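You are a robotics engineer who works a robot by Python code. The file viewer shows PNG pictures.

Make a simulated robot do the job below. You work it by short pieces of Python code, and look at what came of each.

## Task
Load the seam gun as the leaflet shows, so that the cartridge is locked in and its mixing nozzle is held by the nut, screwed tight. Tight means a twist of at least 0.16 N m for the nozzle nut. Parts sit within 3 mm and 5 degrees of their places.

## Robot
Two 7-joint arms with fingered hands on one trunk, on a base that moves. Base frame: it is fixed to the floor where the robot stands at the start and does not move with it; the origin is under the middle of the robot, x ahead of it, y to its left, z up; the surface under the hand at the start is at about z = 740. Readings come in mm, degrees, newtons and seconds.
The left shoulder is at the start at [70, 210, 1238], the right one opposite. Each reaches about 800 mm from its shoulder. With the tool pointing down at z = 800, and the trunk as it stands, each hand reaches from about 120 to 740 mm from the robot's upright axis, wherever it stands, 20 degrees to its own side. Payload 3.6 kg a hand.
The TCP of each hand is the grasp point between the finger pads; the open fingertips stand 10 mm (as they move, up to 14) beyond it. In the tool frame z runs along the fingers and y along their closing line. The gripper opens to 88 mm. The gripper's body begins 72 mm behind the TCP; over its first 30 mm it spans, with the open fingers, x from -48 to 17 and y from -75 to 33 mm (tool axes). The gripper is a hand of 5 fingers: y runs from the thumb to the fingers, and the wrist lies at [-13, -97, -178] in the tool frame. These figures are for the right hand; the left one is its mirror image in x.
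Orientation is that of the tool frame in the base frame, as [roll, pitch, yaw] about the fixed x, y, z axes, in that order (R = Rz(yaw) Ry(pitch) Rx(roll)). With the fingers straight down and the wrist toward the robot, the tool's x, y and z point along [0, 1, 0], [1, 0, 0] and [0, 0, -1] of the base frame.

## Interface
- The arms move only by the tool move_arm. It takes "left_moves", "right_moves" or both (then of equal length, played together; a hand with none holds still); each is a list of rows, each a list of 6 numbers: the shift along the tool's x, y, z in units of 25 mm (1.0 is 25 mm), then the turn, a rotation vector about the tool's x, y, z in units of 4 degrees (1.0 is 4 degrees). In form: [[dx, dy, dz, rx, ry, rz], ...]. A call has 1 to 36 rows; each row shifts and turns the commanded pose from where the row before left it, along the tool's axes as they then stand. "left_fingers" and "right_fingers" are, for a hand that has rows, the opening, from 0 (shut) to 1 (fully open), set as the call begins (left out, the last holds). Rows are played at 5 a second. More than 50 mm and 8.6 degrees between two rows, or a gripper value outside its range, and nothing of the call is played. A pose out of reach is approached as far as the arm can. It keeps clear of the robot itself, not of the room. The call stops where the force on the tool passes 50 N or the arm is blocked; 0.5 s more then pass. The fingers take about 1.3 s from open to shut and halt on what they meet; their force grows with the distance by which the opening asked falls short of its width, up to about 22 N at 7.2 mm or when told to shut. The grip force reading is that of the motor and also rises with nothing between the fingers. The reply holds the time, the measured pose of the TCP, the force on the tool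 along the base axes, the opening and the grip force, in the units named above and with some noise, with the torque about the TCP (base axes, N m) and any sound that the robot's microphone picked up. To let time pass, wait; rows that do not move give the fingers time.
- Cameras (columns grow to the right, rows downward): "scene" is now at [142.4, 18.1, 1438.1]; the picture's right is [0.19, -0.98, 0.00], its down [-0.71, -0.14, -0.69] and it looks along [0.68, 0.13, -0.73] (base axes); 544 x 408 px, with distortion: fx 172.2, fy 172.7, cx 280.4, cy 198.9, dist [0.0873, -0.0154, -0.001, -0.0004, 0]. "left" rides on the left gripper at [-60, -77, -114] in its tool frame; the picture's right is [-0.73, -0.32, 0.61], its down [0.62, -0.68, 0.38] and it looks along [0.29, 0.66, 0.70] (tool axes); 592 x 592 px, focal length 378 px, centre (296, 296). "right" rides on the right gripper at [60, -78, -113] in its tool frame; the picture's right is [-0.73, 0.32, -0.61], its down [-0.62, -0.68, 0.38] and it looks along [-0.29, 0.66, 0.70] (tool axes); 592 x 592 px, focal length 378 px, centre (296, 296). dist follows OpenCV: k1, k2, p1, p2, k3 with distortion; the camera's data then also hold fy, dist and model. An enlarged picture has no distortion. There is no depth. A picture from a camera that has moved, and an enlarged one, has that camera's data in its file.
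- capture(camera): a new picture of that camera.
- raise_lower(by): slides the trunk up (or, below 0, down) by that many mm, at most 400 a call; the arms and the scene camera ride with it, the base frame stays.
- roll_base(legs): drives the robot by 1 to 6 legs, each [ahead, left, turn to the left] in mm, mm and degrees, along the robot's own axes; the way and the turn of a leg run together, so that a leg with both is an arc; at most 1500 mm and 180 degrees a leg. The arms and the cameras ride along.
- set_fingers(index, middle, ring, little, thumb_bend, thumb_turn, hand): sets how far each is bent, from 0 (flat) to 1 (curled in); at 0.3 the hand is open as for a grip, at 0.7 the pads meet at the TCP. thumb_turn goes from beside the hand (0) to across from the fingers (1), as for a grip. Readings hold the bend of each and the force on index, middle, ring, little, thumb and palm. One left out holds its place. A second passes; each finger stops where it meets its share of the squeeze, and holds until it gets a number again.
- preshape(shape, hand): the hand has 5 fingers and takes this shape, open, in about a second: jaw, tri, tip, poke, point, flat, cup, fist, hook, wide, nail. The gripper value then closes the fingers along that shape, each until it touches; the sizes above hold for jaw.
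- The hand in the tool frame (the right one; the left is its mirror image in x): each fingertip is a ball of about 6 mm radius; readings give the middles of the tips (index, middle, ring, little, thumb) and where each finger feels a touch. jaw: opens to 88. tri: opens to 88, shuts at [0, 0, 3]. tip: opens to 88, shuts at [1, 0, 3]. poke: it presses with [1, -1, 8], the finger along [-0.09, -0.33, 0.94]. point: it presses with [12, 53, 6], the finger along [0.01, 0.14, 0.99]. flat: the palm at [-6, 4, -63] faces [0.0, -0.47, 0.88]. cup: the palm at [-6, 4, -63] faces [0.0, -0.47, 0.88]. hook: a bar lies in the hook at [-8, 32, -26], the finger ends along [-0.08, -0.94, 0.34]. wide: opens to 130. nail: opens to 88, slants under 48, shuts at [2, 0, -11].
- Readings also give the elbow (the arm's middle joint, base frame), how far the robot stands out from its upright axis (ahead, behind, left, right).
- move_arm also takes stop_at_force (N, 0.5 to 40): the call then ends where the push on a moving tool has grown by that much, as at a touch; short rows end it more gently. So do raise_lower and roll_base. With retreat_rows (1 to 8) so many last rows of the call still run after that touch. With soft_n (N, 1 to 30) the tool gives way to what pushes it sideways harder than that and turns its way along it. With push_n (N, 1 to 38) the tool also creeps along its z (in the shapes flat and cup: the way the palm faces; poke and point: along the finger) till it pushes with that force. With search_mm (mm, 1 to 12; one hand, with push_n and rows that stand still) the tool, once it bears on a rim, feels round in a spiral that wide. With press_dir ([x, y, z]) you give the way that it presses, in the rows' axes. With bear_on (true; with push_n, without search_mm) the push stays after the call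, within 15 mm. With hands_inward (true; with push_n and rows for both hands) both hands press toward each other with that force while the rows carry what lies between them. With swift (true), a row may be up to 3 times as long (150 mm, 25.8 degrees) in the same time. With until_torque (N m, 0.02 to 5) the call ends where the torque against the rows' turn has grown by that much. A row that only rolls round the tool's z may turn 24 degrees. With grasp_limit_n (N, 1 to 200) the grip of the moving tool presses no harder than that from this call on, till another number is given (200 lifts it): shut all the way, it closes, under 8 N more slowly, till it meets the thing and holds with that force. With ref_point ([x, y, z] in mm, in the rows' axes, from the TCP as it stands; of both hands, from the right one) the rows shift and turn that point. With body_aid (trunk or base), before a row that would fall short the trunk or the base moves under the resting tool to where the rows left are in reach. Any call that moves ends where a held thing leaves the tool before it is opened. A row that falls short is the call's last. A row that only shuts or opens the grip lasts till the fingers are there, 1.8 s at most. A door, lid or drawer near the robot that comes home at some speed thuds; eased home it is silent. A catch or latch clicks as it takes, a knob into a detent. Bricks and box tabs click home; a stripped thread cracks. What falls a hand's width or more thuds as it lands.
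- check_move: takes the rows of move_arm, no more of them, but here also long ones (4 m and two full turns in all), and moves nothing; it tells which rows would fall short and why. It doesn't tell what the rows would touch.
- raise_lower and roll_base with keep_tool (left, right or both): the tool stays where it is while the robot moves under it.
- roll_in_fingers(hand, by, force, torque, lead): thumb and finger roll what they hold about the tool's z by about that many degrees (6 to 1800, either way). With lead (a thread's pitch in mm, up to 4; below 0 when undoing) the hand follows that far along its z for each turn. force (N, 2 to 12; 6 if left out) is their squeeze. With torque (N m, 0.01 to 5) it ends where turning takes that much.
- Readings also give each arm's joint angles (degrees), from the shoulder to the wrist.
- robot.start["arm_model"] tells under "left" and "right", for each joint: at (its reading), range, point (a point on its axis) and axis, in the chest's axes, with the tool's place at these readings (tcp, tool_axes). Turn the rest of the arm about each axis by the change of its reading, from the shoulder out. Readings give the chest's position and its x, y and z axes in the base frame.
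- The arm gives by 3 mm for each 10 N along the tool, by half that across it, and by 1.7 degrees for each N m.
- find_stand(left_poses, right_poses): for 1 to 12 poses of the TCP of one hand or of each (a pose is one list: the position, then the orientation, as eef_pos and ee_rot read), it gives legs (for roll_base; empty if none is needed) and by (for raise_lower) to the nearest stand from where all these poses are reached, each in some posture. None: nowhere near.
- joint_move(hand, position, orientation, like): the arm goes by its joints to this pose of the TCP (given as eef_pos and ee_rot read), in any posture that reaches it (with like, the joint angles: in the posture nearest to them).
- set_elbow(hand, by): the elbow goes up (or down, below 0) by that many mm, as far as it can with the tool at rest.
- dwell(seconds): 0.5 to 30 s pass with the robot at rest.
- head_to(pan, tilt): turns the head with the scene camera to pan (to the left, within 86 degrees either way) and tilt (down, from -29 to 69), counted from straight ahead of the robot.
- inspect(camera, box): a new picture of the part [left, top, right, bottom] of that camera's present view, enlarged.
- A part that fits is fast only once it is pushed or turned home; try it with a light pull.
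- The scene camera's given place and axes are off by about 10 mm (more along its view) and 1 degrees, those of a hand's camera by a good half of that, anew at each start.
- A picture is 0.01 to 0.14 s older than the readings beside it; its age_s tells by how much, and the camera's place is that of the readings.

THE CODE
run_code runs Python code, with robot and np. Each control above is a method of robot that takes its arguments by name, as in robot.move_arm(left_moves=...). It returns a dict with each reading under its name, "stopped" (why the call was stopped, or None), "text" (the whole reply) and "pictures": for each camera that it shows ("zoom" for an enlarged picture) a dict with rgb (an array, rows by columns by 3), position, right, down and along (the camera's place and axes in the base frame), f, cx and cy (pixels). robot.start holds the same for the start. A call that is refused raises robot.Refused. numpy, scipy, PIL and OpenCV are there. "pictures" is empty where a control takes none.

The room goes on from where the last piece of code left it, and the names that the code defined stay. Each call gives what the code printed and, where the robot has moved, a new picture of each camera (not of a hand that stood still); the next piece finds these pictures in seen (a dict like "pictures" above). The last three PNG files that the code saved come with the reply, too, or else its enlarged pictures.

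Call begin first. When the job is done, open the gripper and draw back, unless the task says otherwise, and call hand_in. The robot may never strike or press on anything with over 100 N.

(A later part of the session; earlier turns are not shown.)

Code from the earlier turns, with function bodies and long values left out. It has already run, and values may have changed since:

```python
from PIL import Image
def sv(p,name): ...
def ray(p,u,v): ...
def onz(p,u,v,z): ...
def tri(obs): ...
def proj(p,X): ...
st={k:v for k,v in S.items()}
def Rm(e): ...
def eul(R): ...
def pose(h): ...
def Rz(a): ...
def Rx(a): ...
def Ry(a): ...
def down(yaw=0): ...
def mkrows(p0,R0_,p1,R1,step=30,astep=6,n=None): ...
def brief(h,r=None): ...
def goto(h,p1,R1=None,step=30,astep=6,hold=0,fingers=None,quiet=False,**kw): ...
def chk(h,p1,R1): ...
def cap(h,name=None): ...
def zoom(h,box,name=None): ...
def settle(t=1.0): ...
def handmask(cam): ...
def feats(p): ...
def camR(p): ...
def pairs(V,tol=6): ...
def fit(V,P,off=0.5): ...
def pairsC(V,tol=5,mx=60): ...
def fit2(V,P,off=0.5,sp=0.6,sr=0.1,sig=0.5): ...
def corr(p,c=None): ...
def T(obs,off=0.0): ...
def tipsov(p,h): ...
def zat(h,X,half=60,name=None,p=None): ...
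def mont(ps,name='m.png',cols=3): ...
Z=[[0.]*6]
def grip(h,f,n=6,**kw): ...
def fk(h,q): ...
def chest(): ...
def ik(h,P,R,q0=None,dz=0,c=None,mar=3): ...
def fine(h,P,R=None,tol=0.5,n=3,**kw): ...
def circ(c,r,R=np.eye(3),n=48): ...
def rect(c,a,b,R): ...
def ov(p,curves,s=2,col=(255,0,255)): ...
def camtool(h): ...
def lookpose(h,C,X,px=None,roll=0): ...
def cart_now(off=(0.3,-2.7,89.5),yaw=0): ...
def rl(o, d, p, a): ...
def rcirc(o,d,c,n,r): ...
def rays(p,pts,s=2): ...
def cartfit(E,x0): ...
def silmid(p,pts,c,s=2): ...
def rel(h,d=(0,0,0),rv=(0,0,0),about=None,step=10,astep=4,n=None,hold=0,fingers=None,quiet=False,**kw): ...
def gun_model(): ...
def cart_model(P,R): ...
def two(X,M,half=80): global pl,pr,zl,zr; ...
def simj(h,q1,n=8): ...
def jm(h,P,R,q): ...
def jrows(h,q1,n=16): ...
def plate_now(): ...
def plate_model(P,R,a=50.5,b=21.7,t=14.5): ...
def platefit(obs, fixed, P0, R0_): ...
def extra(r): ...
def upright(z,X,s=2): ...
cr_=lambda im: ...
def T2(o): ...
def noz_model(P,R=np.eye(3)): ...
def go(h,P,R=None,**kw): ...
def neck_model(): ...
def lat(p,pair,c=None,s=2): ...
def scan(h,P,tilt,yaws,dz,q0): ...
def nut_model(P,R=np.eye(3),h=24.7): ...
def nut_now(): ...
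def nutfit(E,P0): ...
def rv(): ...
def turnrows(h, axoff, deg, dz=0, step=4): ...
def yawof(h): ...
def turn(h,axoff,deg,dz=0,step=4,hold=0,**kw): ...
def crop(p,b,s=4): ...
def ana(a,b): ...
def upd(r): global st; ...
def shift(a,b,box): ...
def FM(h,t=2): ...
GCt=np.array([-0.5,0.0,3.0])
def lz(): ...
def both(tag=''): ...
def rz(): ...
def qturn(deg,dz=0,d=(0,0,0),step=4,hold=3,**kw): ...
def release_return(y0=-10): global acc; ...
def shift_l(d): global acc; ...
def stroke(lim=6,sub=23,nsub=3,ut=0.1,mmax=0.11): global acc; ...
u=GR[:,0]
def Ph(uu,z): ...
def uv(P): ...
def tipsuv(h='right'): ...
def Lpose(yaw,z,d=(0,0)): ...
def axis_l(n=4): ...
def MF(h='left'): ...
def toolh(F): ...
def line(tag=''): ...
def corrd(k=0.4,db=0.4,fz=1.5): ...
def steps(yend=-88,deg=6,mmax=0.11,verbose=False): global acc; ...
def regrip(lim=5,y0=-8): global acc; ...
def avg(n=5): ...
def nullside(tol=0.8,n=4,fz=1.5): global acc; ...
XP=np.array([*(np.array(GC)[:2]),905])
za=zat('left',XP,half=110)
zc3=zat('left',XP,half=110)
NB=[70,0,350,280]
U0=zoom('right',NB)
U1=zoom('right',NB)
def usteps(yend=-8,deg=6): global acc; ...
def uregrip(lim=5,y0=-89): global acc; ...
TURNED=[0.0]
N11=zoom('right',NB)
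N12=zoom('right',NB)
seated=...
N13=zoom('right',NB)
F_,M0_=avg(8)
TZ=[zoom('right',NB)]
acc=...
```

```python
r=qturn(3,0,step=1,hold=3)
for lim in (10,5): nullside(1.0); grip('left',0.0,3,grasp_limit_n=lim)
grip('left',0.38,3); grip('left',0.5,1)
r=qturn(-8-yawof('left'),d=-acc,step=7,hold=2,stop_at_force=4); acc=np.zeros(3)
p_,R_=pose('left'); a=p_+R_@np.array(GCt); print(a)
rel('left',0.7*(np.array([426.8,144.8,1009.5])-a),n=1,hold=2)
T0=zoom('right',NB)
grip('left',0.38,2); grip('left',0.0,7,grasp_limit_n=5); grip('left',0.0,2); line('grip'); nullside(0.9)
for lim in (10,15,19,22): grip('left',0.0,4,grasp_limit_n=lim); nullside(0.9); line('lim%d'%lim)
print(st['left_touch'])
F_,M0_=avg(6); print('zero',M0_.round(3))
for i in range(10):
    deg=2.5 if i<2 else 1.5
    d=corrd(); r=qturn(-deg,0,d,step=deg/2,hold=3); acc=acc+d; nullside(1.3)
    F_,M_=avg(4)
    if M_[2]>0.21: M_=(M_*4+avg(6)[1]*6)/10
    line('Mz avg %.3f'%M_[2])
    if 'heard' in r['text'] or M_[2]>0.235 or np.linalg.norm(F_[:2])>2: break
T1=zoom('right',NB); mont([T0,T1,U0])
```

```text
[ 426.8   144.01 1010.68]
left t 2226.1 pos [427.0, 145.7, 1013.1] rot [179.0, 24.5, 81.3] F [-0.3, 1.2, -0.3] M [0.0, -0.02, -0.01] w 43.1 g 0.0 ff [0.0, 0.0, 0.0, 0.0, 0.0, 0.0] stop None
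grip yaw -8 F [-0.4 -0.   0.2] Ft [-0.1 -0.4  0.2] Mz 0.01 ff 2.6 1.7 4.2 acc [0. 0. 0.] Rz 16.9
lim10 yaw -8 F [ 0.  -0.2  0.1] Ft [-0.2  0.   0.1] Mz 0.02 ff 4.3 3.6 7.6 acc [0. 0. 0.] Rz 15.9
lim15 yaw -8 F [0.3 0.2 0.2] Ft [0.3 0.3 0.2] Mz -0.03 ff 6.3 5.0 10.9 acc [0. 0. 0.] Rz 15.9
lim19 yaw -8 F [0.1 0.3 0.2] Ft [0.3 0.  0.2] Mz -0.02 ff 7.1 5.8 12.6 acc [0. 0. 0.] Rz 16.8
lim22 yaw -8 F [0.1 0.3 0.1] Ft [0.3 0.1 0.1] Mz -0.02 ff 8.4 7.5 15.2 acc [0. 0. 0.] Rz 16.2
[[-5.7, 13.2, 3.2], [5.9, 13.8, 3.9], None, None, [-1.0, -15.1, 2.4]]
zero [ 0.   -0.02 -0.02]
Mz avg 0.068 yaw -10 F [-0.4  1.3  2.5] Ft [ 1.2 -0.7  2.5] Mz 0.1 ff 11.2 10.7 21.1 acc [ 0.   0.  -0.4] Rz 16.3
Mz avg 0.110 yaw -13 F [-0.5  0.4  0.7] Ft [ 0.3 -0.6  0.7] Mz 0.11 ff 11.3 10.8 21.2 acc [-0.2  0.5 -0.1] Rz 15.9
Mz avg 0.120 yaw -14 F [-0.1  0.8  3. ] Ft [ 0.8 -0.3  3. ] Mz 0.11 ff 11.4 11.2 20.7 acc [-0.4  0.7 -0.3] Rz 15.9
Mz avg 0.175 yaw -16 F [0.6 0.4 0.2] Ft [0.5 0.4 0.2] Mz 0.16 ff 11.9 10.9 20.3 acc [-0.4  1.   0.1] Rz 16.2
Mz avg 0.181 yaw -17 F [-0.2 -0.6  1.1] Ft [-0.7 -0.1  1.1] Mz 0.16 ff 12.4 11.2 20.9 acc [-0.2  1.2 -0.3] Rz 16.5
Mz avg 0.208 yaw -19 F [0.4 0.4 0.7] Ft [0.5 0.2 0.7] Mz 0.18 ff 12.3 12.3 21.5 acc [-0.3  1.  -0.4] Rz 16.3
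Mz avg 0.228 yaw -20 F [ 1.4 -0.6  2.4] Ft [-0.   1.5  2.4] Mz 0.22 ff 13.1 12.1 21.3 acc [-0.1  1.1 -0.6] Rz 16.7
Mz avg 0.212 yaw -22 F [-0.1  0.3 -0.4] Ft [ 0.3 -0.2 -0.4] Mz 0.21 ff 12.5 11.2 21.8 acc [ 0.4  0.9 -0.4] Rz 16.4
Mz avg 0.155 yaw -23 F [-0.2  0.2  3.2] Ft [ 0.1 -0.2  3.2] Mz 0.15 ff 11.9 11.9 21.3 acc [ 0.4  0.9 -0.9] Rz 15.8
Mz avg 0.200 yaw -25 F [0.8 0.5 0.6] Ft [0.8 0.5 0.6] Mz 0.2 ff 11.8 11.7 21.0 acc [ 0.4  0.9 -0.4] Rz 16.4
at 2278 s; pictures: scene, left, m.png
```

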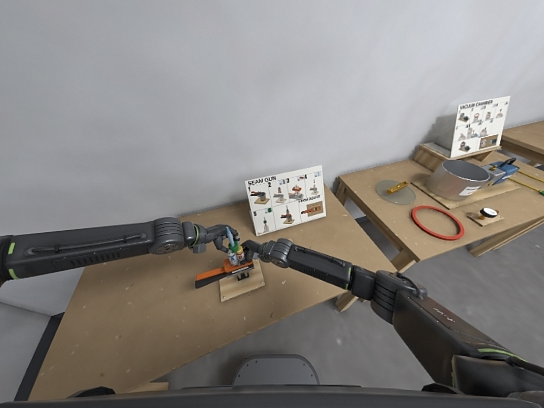

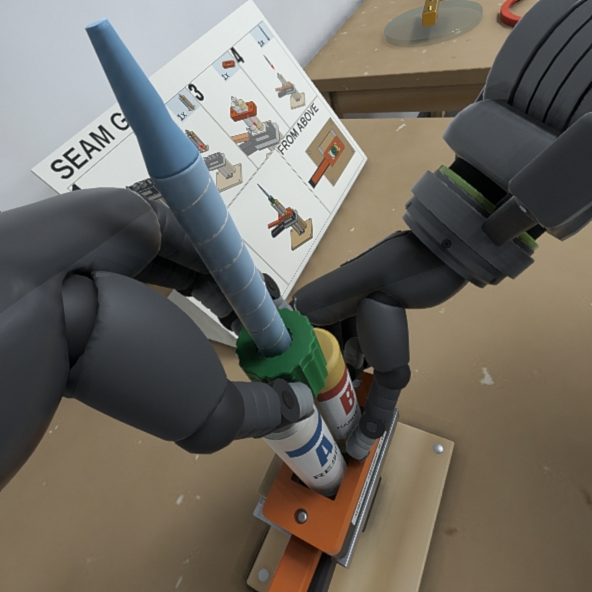

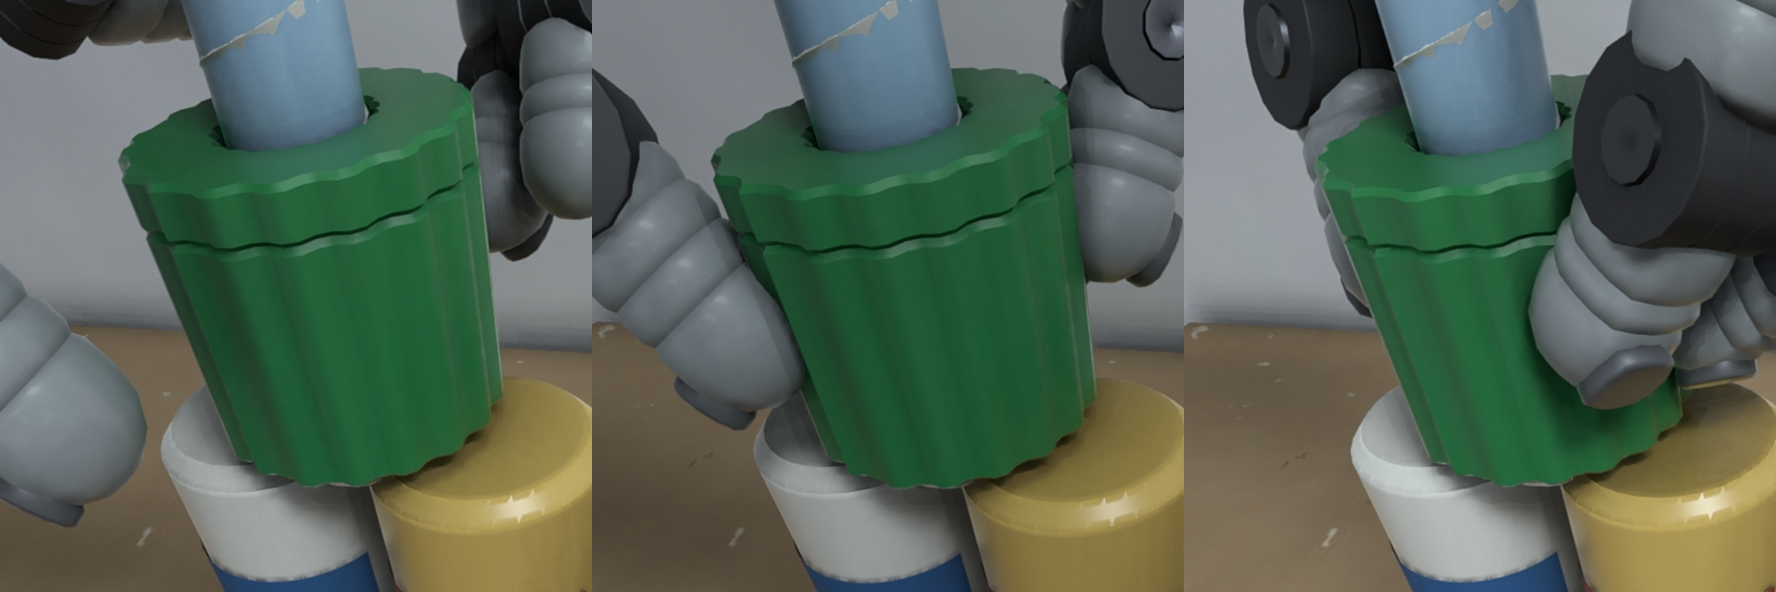

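```python
r=qturn(3,0,step=1,hold=3); line('unload')
for lim in (12,5): nullside(1.0); grip('left',0.0,3,grasp_limit_n=lim); line('lim%d'%lim)
grip('left',0.38,4); grip('left',0.5,2); line('open')
T2=zoom('right',NB)
y=np.radians(yawof('left')); ex=np.array([-np.sin(y),np.cos(y),0])
rel('left',[0,0,4],step=2,stop_at_force=3)
rel('left',30*ex+[0,0,2],step=5,stop_at_force=3)
r=qturn(-10-yawof('left'),step=5,hold=0,stop_at_force=3)
go('left',np.array([436,207,1025]),down(-10)@Ry(-25),step=8,stop_at_force=3)
for i in range(7):
    rel('right',[0,0,1.8],hold=2)
    if st['right_wrist_force'][2]<1.2 and i>1: break
rel('right',[0,0,3],step=1.5); print(tipsuv())
r=upd(robot.set_fingers(index=0.48,thumb_bend=0.48,hand='right')); brief('right'); print(tipsuv())
mont([T0,T2,ana(T0['rgb'],T2['rgb'])])
```

```text
unload yaw -22 F [ 0.3 -0.7  0.4] Ft [-0.5  0.6  0.4] Mz 0.08 ff 11.7 12.1 20.5 acc [ 0.4  0.9 -0.4] Rz 15.5
lim12 yaw -22 F [ 0.8 -0.6  0.2] Ft [-0.3  1.   0.2] Mz 0.1 ff 8.2 7.1 12.7 acc [ 0.4  0.9 -0.4] Rz 16.5
lim5 yaw -22 F [ 0.7 -0.2  1.6] Ft [0.  0.8 1.6] Mz 0.06 ff 4.6 3.2 6.1 acc [ 1.2  0.5 -0.5] Rz 15.4
open yaw -22 F [ 0.1 -0.2  0.2] Ft [-0.2  0.2  0.2] Mz -0.02 ff 0.0 0.1 0.0 acc [ 1.2  0.5 -0.5] Rz 16.5
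left t 2286.9 pos [427.4, 145.5, 1016.1] rot [178.8, 24.3, 67.3] F [0.4, -0.6, 0.0] M [0.02, 0.04, 0.02] w 41.2 g 0.0 ff [0.0, 0.1, 0.1, 0.0, 0.1, 0.0] stop None
left t 2288.7 pos [440.7, 173.9, 1019.3] rot [178.8, 24.3, 67.3] F [0.3, -0.1, -0.6] M [-0.04, -0.03, -0.03] w 41.2 g 0.1 ff [0.0, 0.0, 0.1, 0.0, 0.0, 0.0] stop None
left t 2291.7 pos [434.3, 204.7, 1023.4] rot [-179.9, 25.1, 80.1] F [-0.1, 0.1, -0.8] M [0.01, 0.04, 0.01] w 41.2 g 0.0 ff [0.0, 0.0, 0.0, 0.0, 0.0, 0.0] stop None
right t 2292.6 pos [429.8, 136.9, 915.8] rot [-174.3, -45.2, 104.9] F [-0.7, 1.1, 11.5] M [0.15, -0.05, -0.05] w 22.0 g 6.4 ff [8.7, 0.0, 0.0, 0.0, 3.4, 0.0] stop None
right t 2293.3 pos [429.7, 136.9, 916.0] rot [-174.2, -45.3, 104.8] F [0.3, 0.7, 9.2] M [0.1, -0.05, 0.0] w 22.2 g 4.7 ff [7.0, 0.0, 0.0, 0.0, 2.6, 0.1] stop None
right t 2294.2 pos [429.1, 137.4, 917.5] rot [-174.0, -44.9, 104.7] F [-0.2, 1.5, 5.5] M [0.06, 0.02, 0.01] w 22.5 g 2.4 ff [3.2, 0.0, 0.1, 0.1, 2.1, 0.1] stop None
right t 2295.1 pos [429.3, 137.5, 917.8] rot [-173.9, -44.8, 104.6] F [-1.0, 1.4, 2.6] M [0.03, 0.04, -0.03] w 22.9 g 1.9 ff [1.6, 0.0, 0.1, 0.1, 1.8, 0.0] stop None
right t 2296.1 pos [429.4, 136.4, 919.4] rot [-173.9, -44.8, 104.6] F [0.5, 0.3, 1.1] M [0.01, 0.02, -0.04] w 24.5 g 0.0 ff [0.0, 0.0, 0.1, 0.0, 1.1, 0.0] stop stopped in row 3 (right hand): the held thing left the tool; the commanded pose is now the measured one
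right t 2296.9 pos [429.6, 136.7, 922.0] rot [-173.9, -44.7, 104.6] F [-0.3, 0.0, -1.0] M [0.01, -0.01, 0.0] w 25.2 g 0.1 ff [0.0, 0.0, 0.0, 0.0, 0.0, 0.0] stop None
[[2.8, 20.4, 921.2], [48.6, -3.4, 951.0], [60.2, -5.8, 944.2], [69.1, -7.0, 941.5], [8.1, -19.5, 919.7]]
right t 2297.8 pos [429.6, 136.8, 922.2] rot [-174.0, -44.8, 104.7] F [-1.2, 0.0, 0.1] M [0.05, 0.0, -0.01] w 44.7 g 0.0 ff [0.0, 0.0, 0.0, 0.0, 0.0, 0.0] stop None
[[2.7, 29.9, 920.3], [48.6, -3.4, 951.1], [60.2, -5.7, 944.3], [69.1, -6.9, 941.6], [8.3, -29.6, 920.7]]
at 2298 s; pictures: scene, right, left, m.png
```

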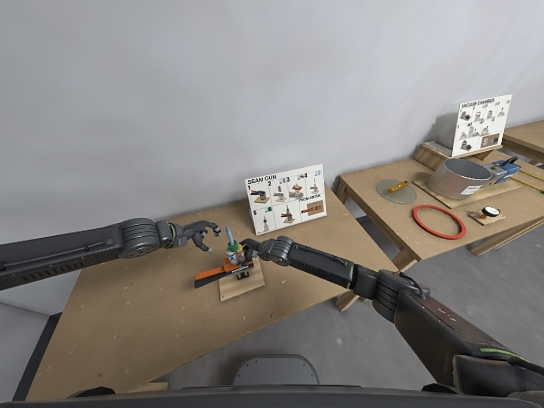

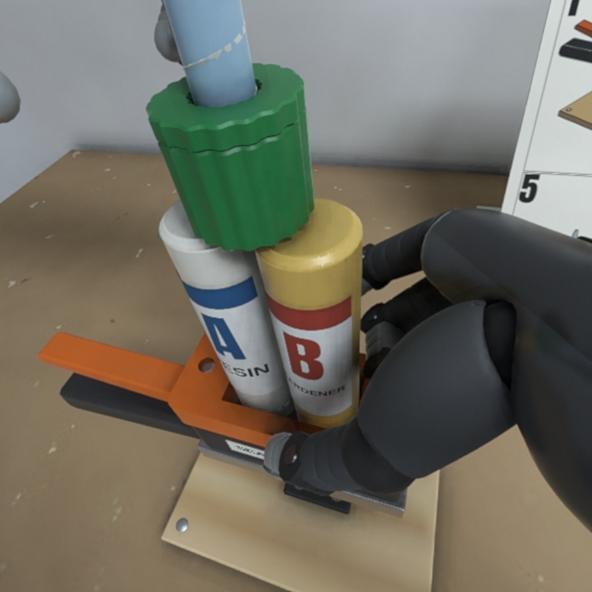

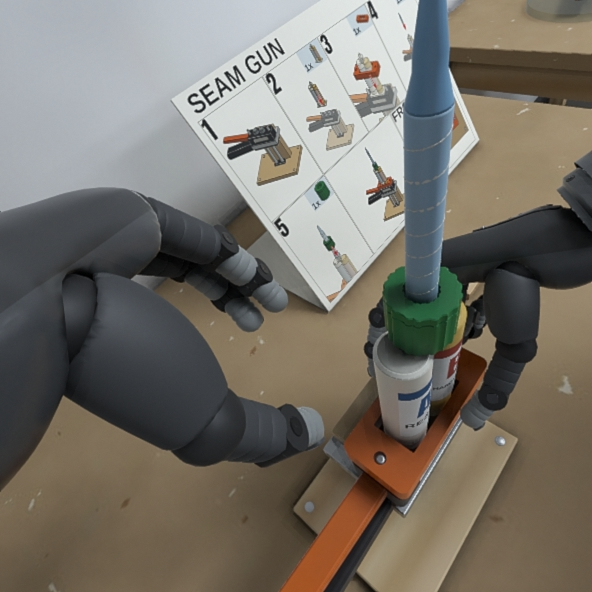

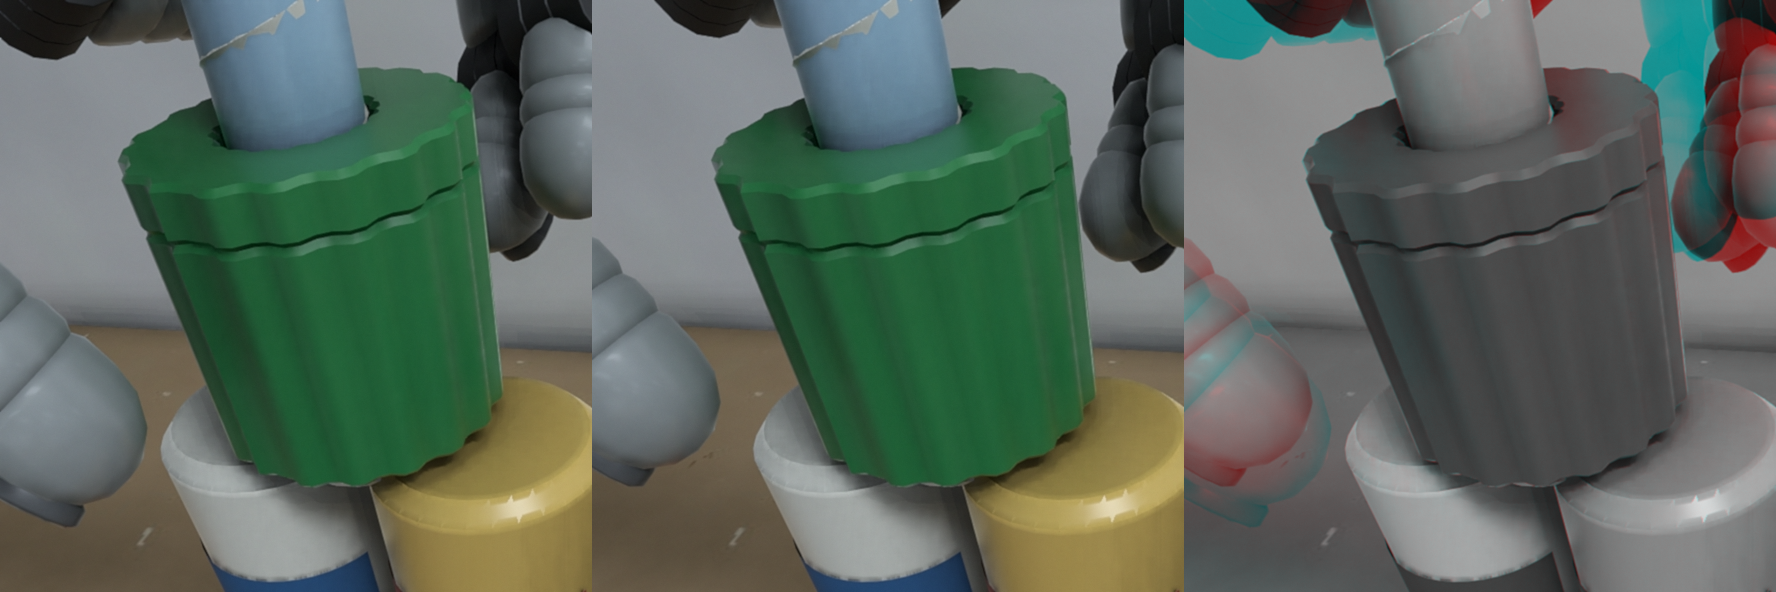

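```python
rel('right',4*u+[0,0,5],step=2,stop_at_force=3)
rel('right',30*u+[0,0,4],step=5,stop_at_force=3)
rel('right',60*u+[0,0,25],step=10,stop_at_force=4)
ze=zat('left',XP,half=110)
pr=cap('right'); zr=zat('right',np.array([426.4,144.7,960]),half=170)
mont([za,zc3,ze,zr,pr,cap('left')])
```

```text
right t 2299.0 pos [431.3, 135.1, 927.3] rot [-174.2, -44.8, 104.8] F [-0.2, -0.2, 0.0] M [0.04, -0.03, 0.0] w 45.6 g 0.1 ff [0.0, 0.0, 0.1, 0.0, 0.0, 0.0] stop None
right t 2300.9 pos [440.0, 105.7, 932.0] rot [-174.2, -44.8, 104.8] F [0.1, -0.8, 0.3] M [0.05, 0.02, 0.01] w 45.6 g 0.0 ff [0.0, 0.0, 0.0, 0.0, 0.0, 0.0] stop None
right t 2303.9 pos [460.4, 49.5, 956.6] rot [-174.0, -44.9, 104.7] F [-0.4, 0.0, -1.2] M [0.01, -0.01, -0.03] w 45.6 g 0.0 ff [0.1, 0.0, 0.0, 0.0, 0.0, 0.1] stop None
at 2304 s; pictures: scene, right, m.png
```

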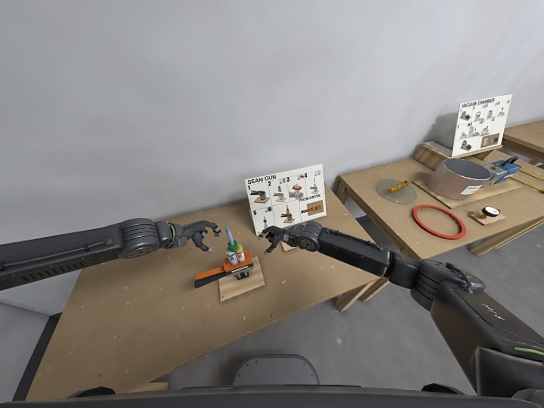

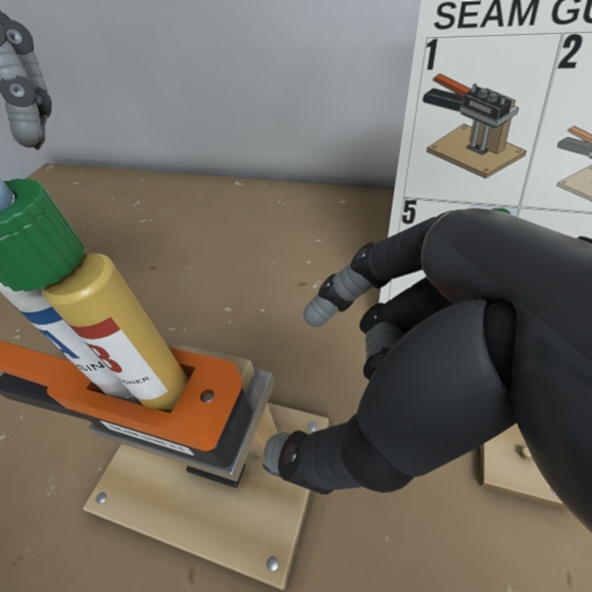

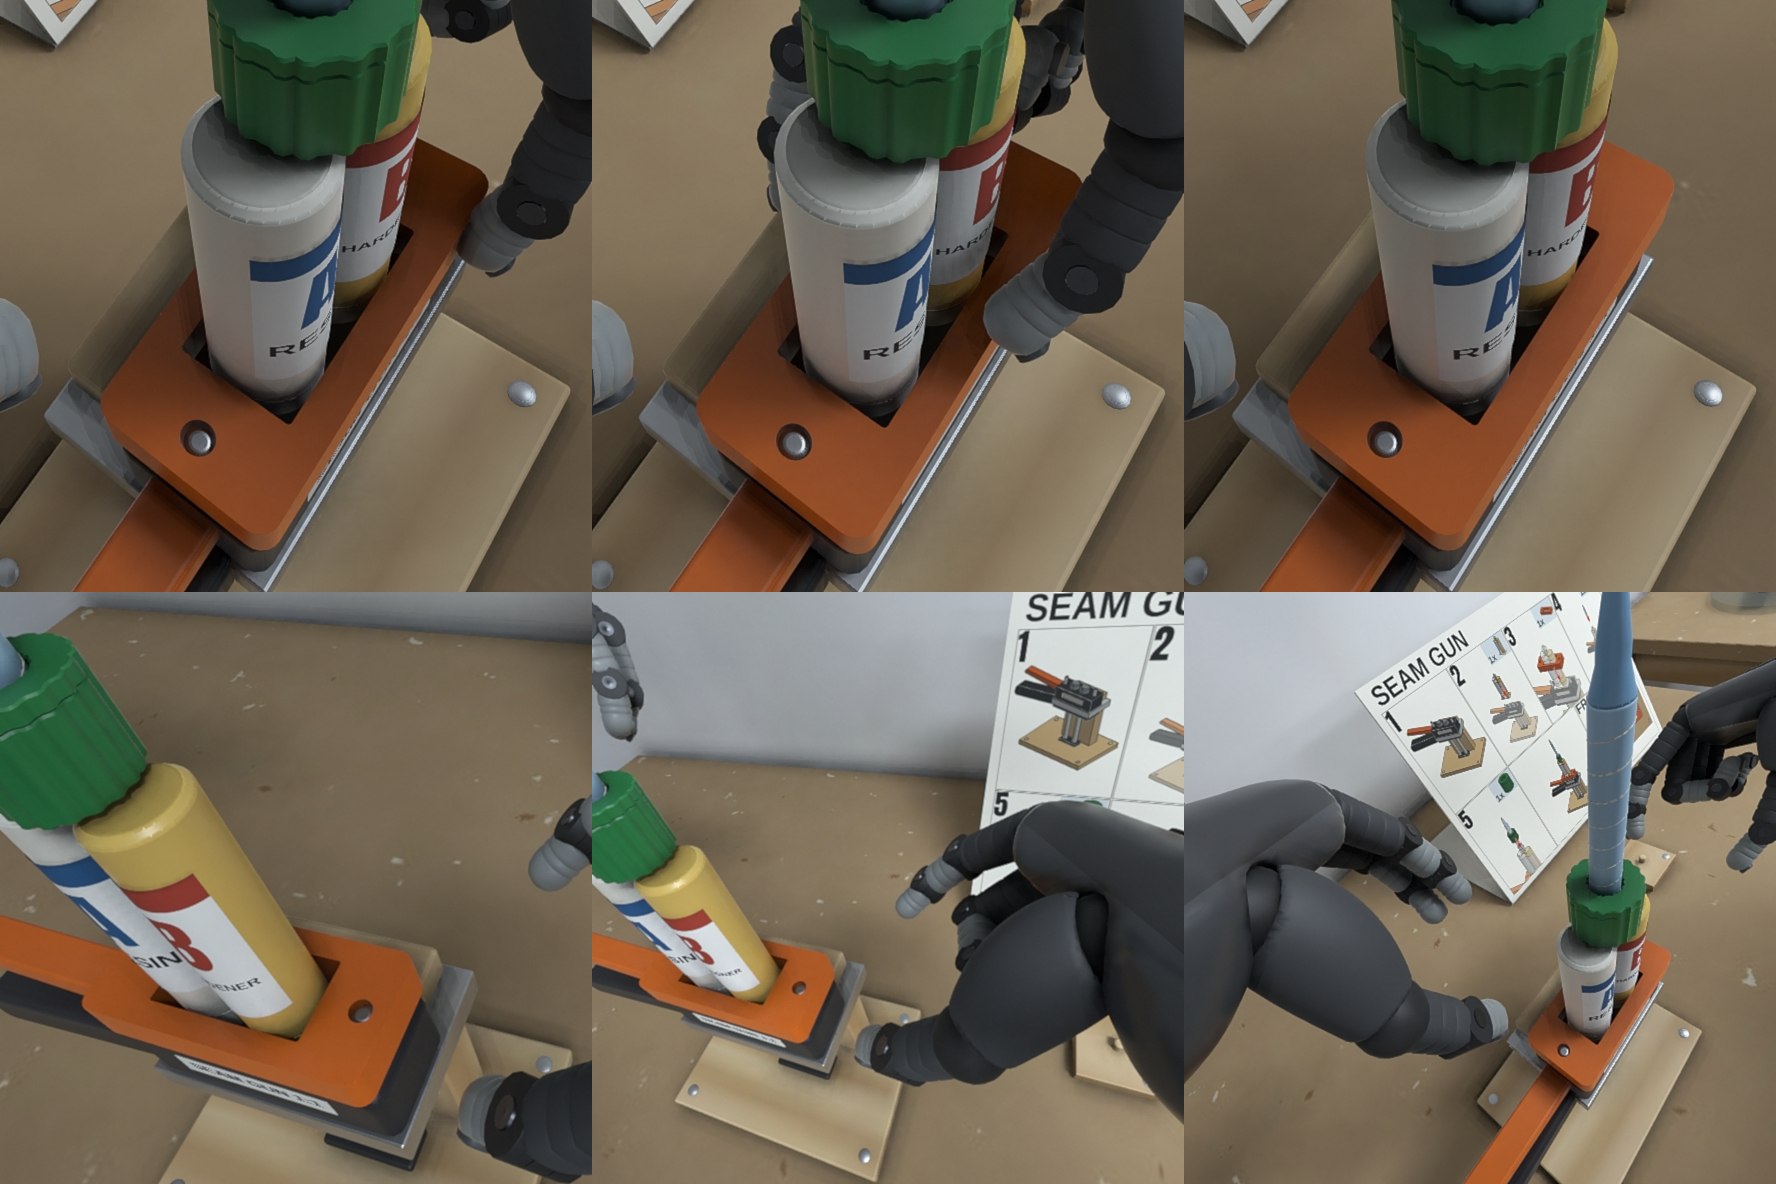

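```python
rel('left',[-10,80,50],step=12,stop_at_force=5)
rel('right',[-10,-60,70],step=12,stop_at_force=5)
upd(robot.preshape(shape='jaw',hand='left')); upd(robot.preshape(shape='jaw',hand='right'))
r=upd(robot.move_arm(left_moves=Z*4,right_moves=Z*4,left_fingers=1.0,right_fingers=1.0)); brief('left'); brief('right')
settle(3)
zs=robot.inspect(camera='scene',box=[170,150,350,330])['pictures']['zoom']
Image.fromarray(zs['rgb']).save('final.png')
```

```text
left t 2308.7 pos [425.4, 284.9, 1073.1] rot [-179.8, 25.1, 80.1] F [-0.7, -0.4, 0.2] M [0.01, -0.01, 0.05] w 41.2 g 0.2 ff [0.0, 0.1, 0.0, 0.1, 0.0, 0.0] stop None
right t 2312.9 pos [450.3, -10.5, 1026.8] rot [-174.0, -44.7, 104.6] F [-0.5, -0.5, -0.3] M [0.03, -0.02, 0.01] w 45.6 g 0.1 ff [0.0, 0.0, 0.0, 0.1, 0.1, 0.1] stop None
left t 2315.6 pos [425.4, 284.5, 1073.2] rot [-179.8, 25.1, 80.1] F [-0.6, -0.2, -0.3] M [-0.04, 0.02, 0.01] w 86.2 g 0.1 ff [0.0, 0.1, 0.0, 0.1, 0.1, 0.0] stop None
right t 2315.6 pos [450.4, -10.5, 1026.9] rot [-173.8, -44.9, 104.6] F [-0.7, -0.5, 0.4] M [0.03, 0.01, 0.01] w 87.8 g 0.1 ff [0.1, 0.1, 0.0, 0.1, 0.0, 0.0] stop None
at 2319 s; pictures: scene, right, left, final.png
```

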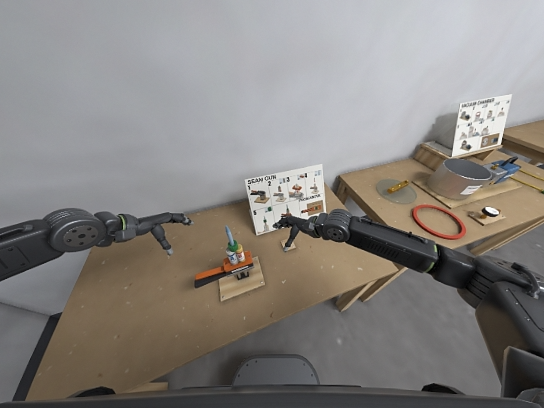

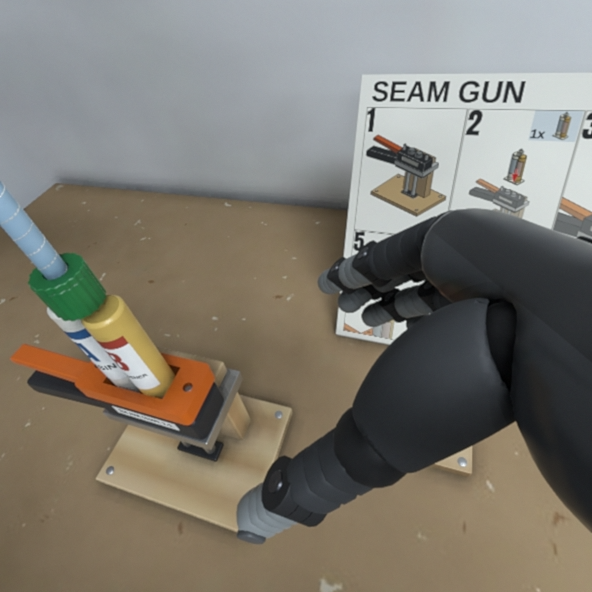

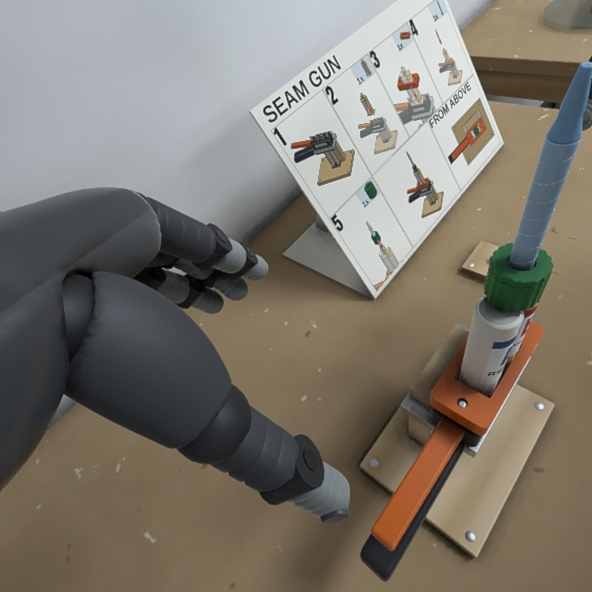

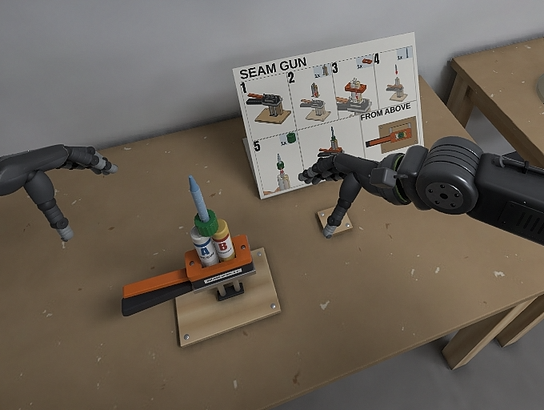

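Request:
hand_in()

```text
Handed in.
```

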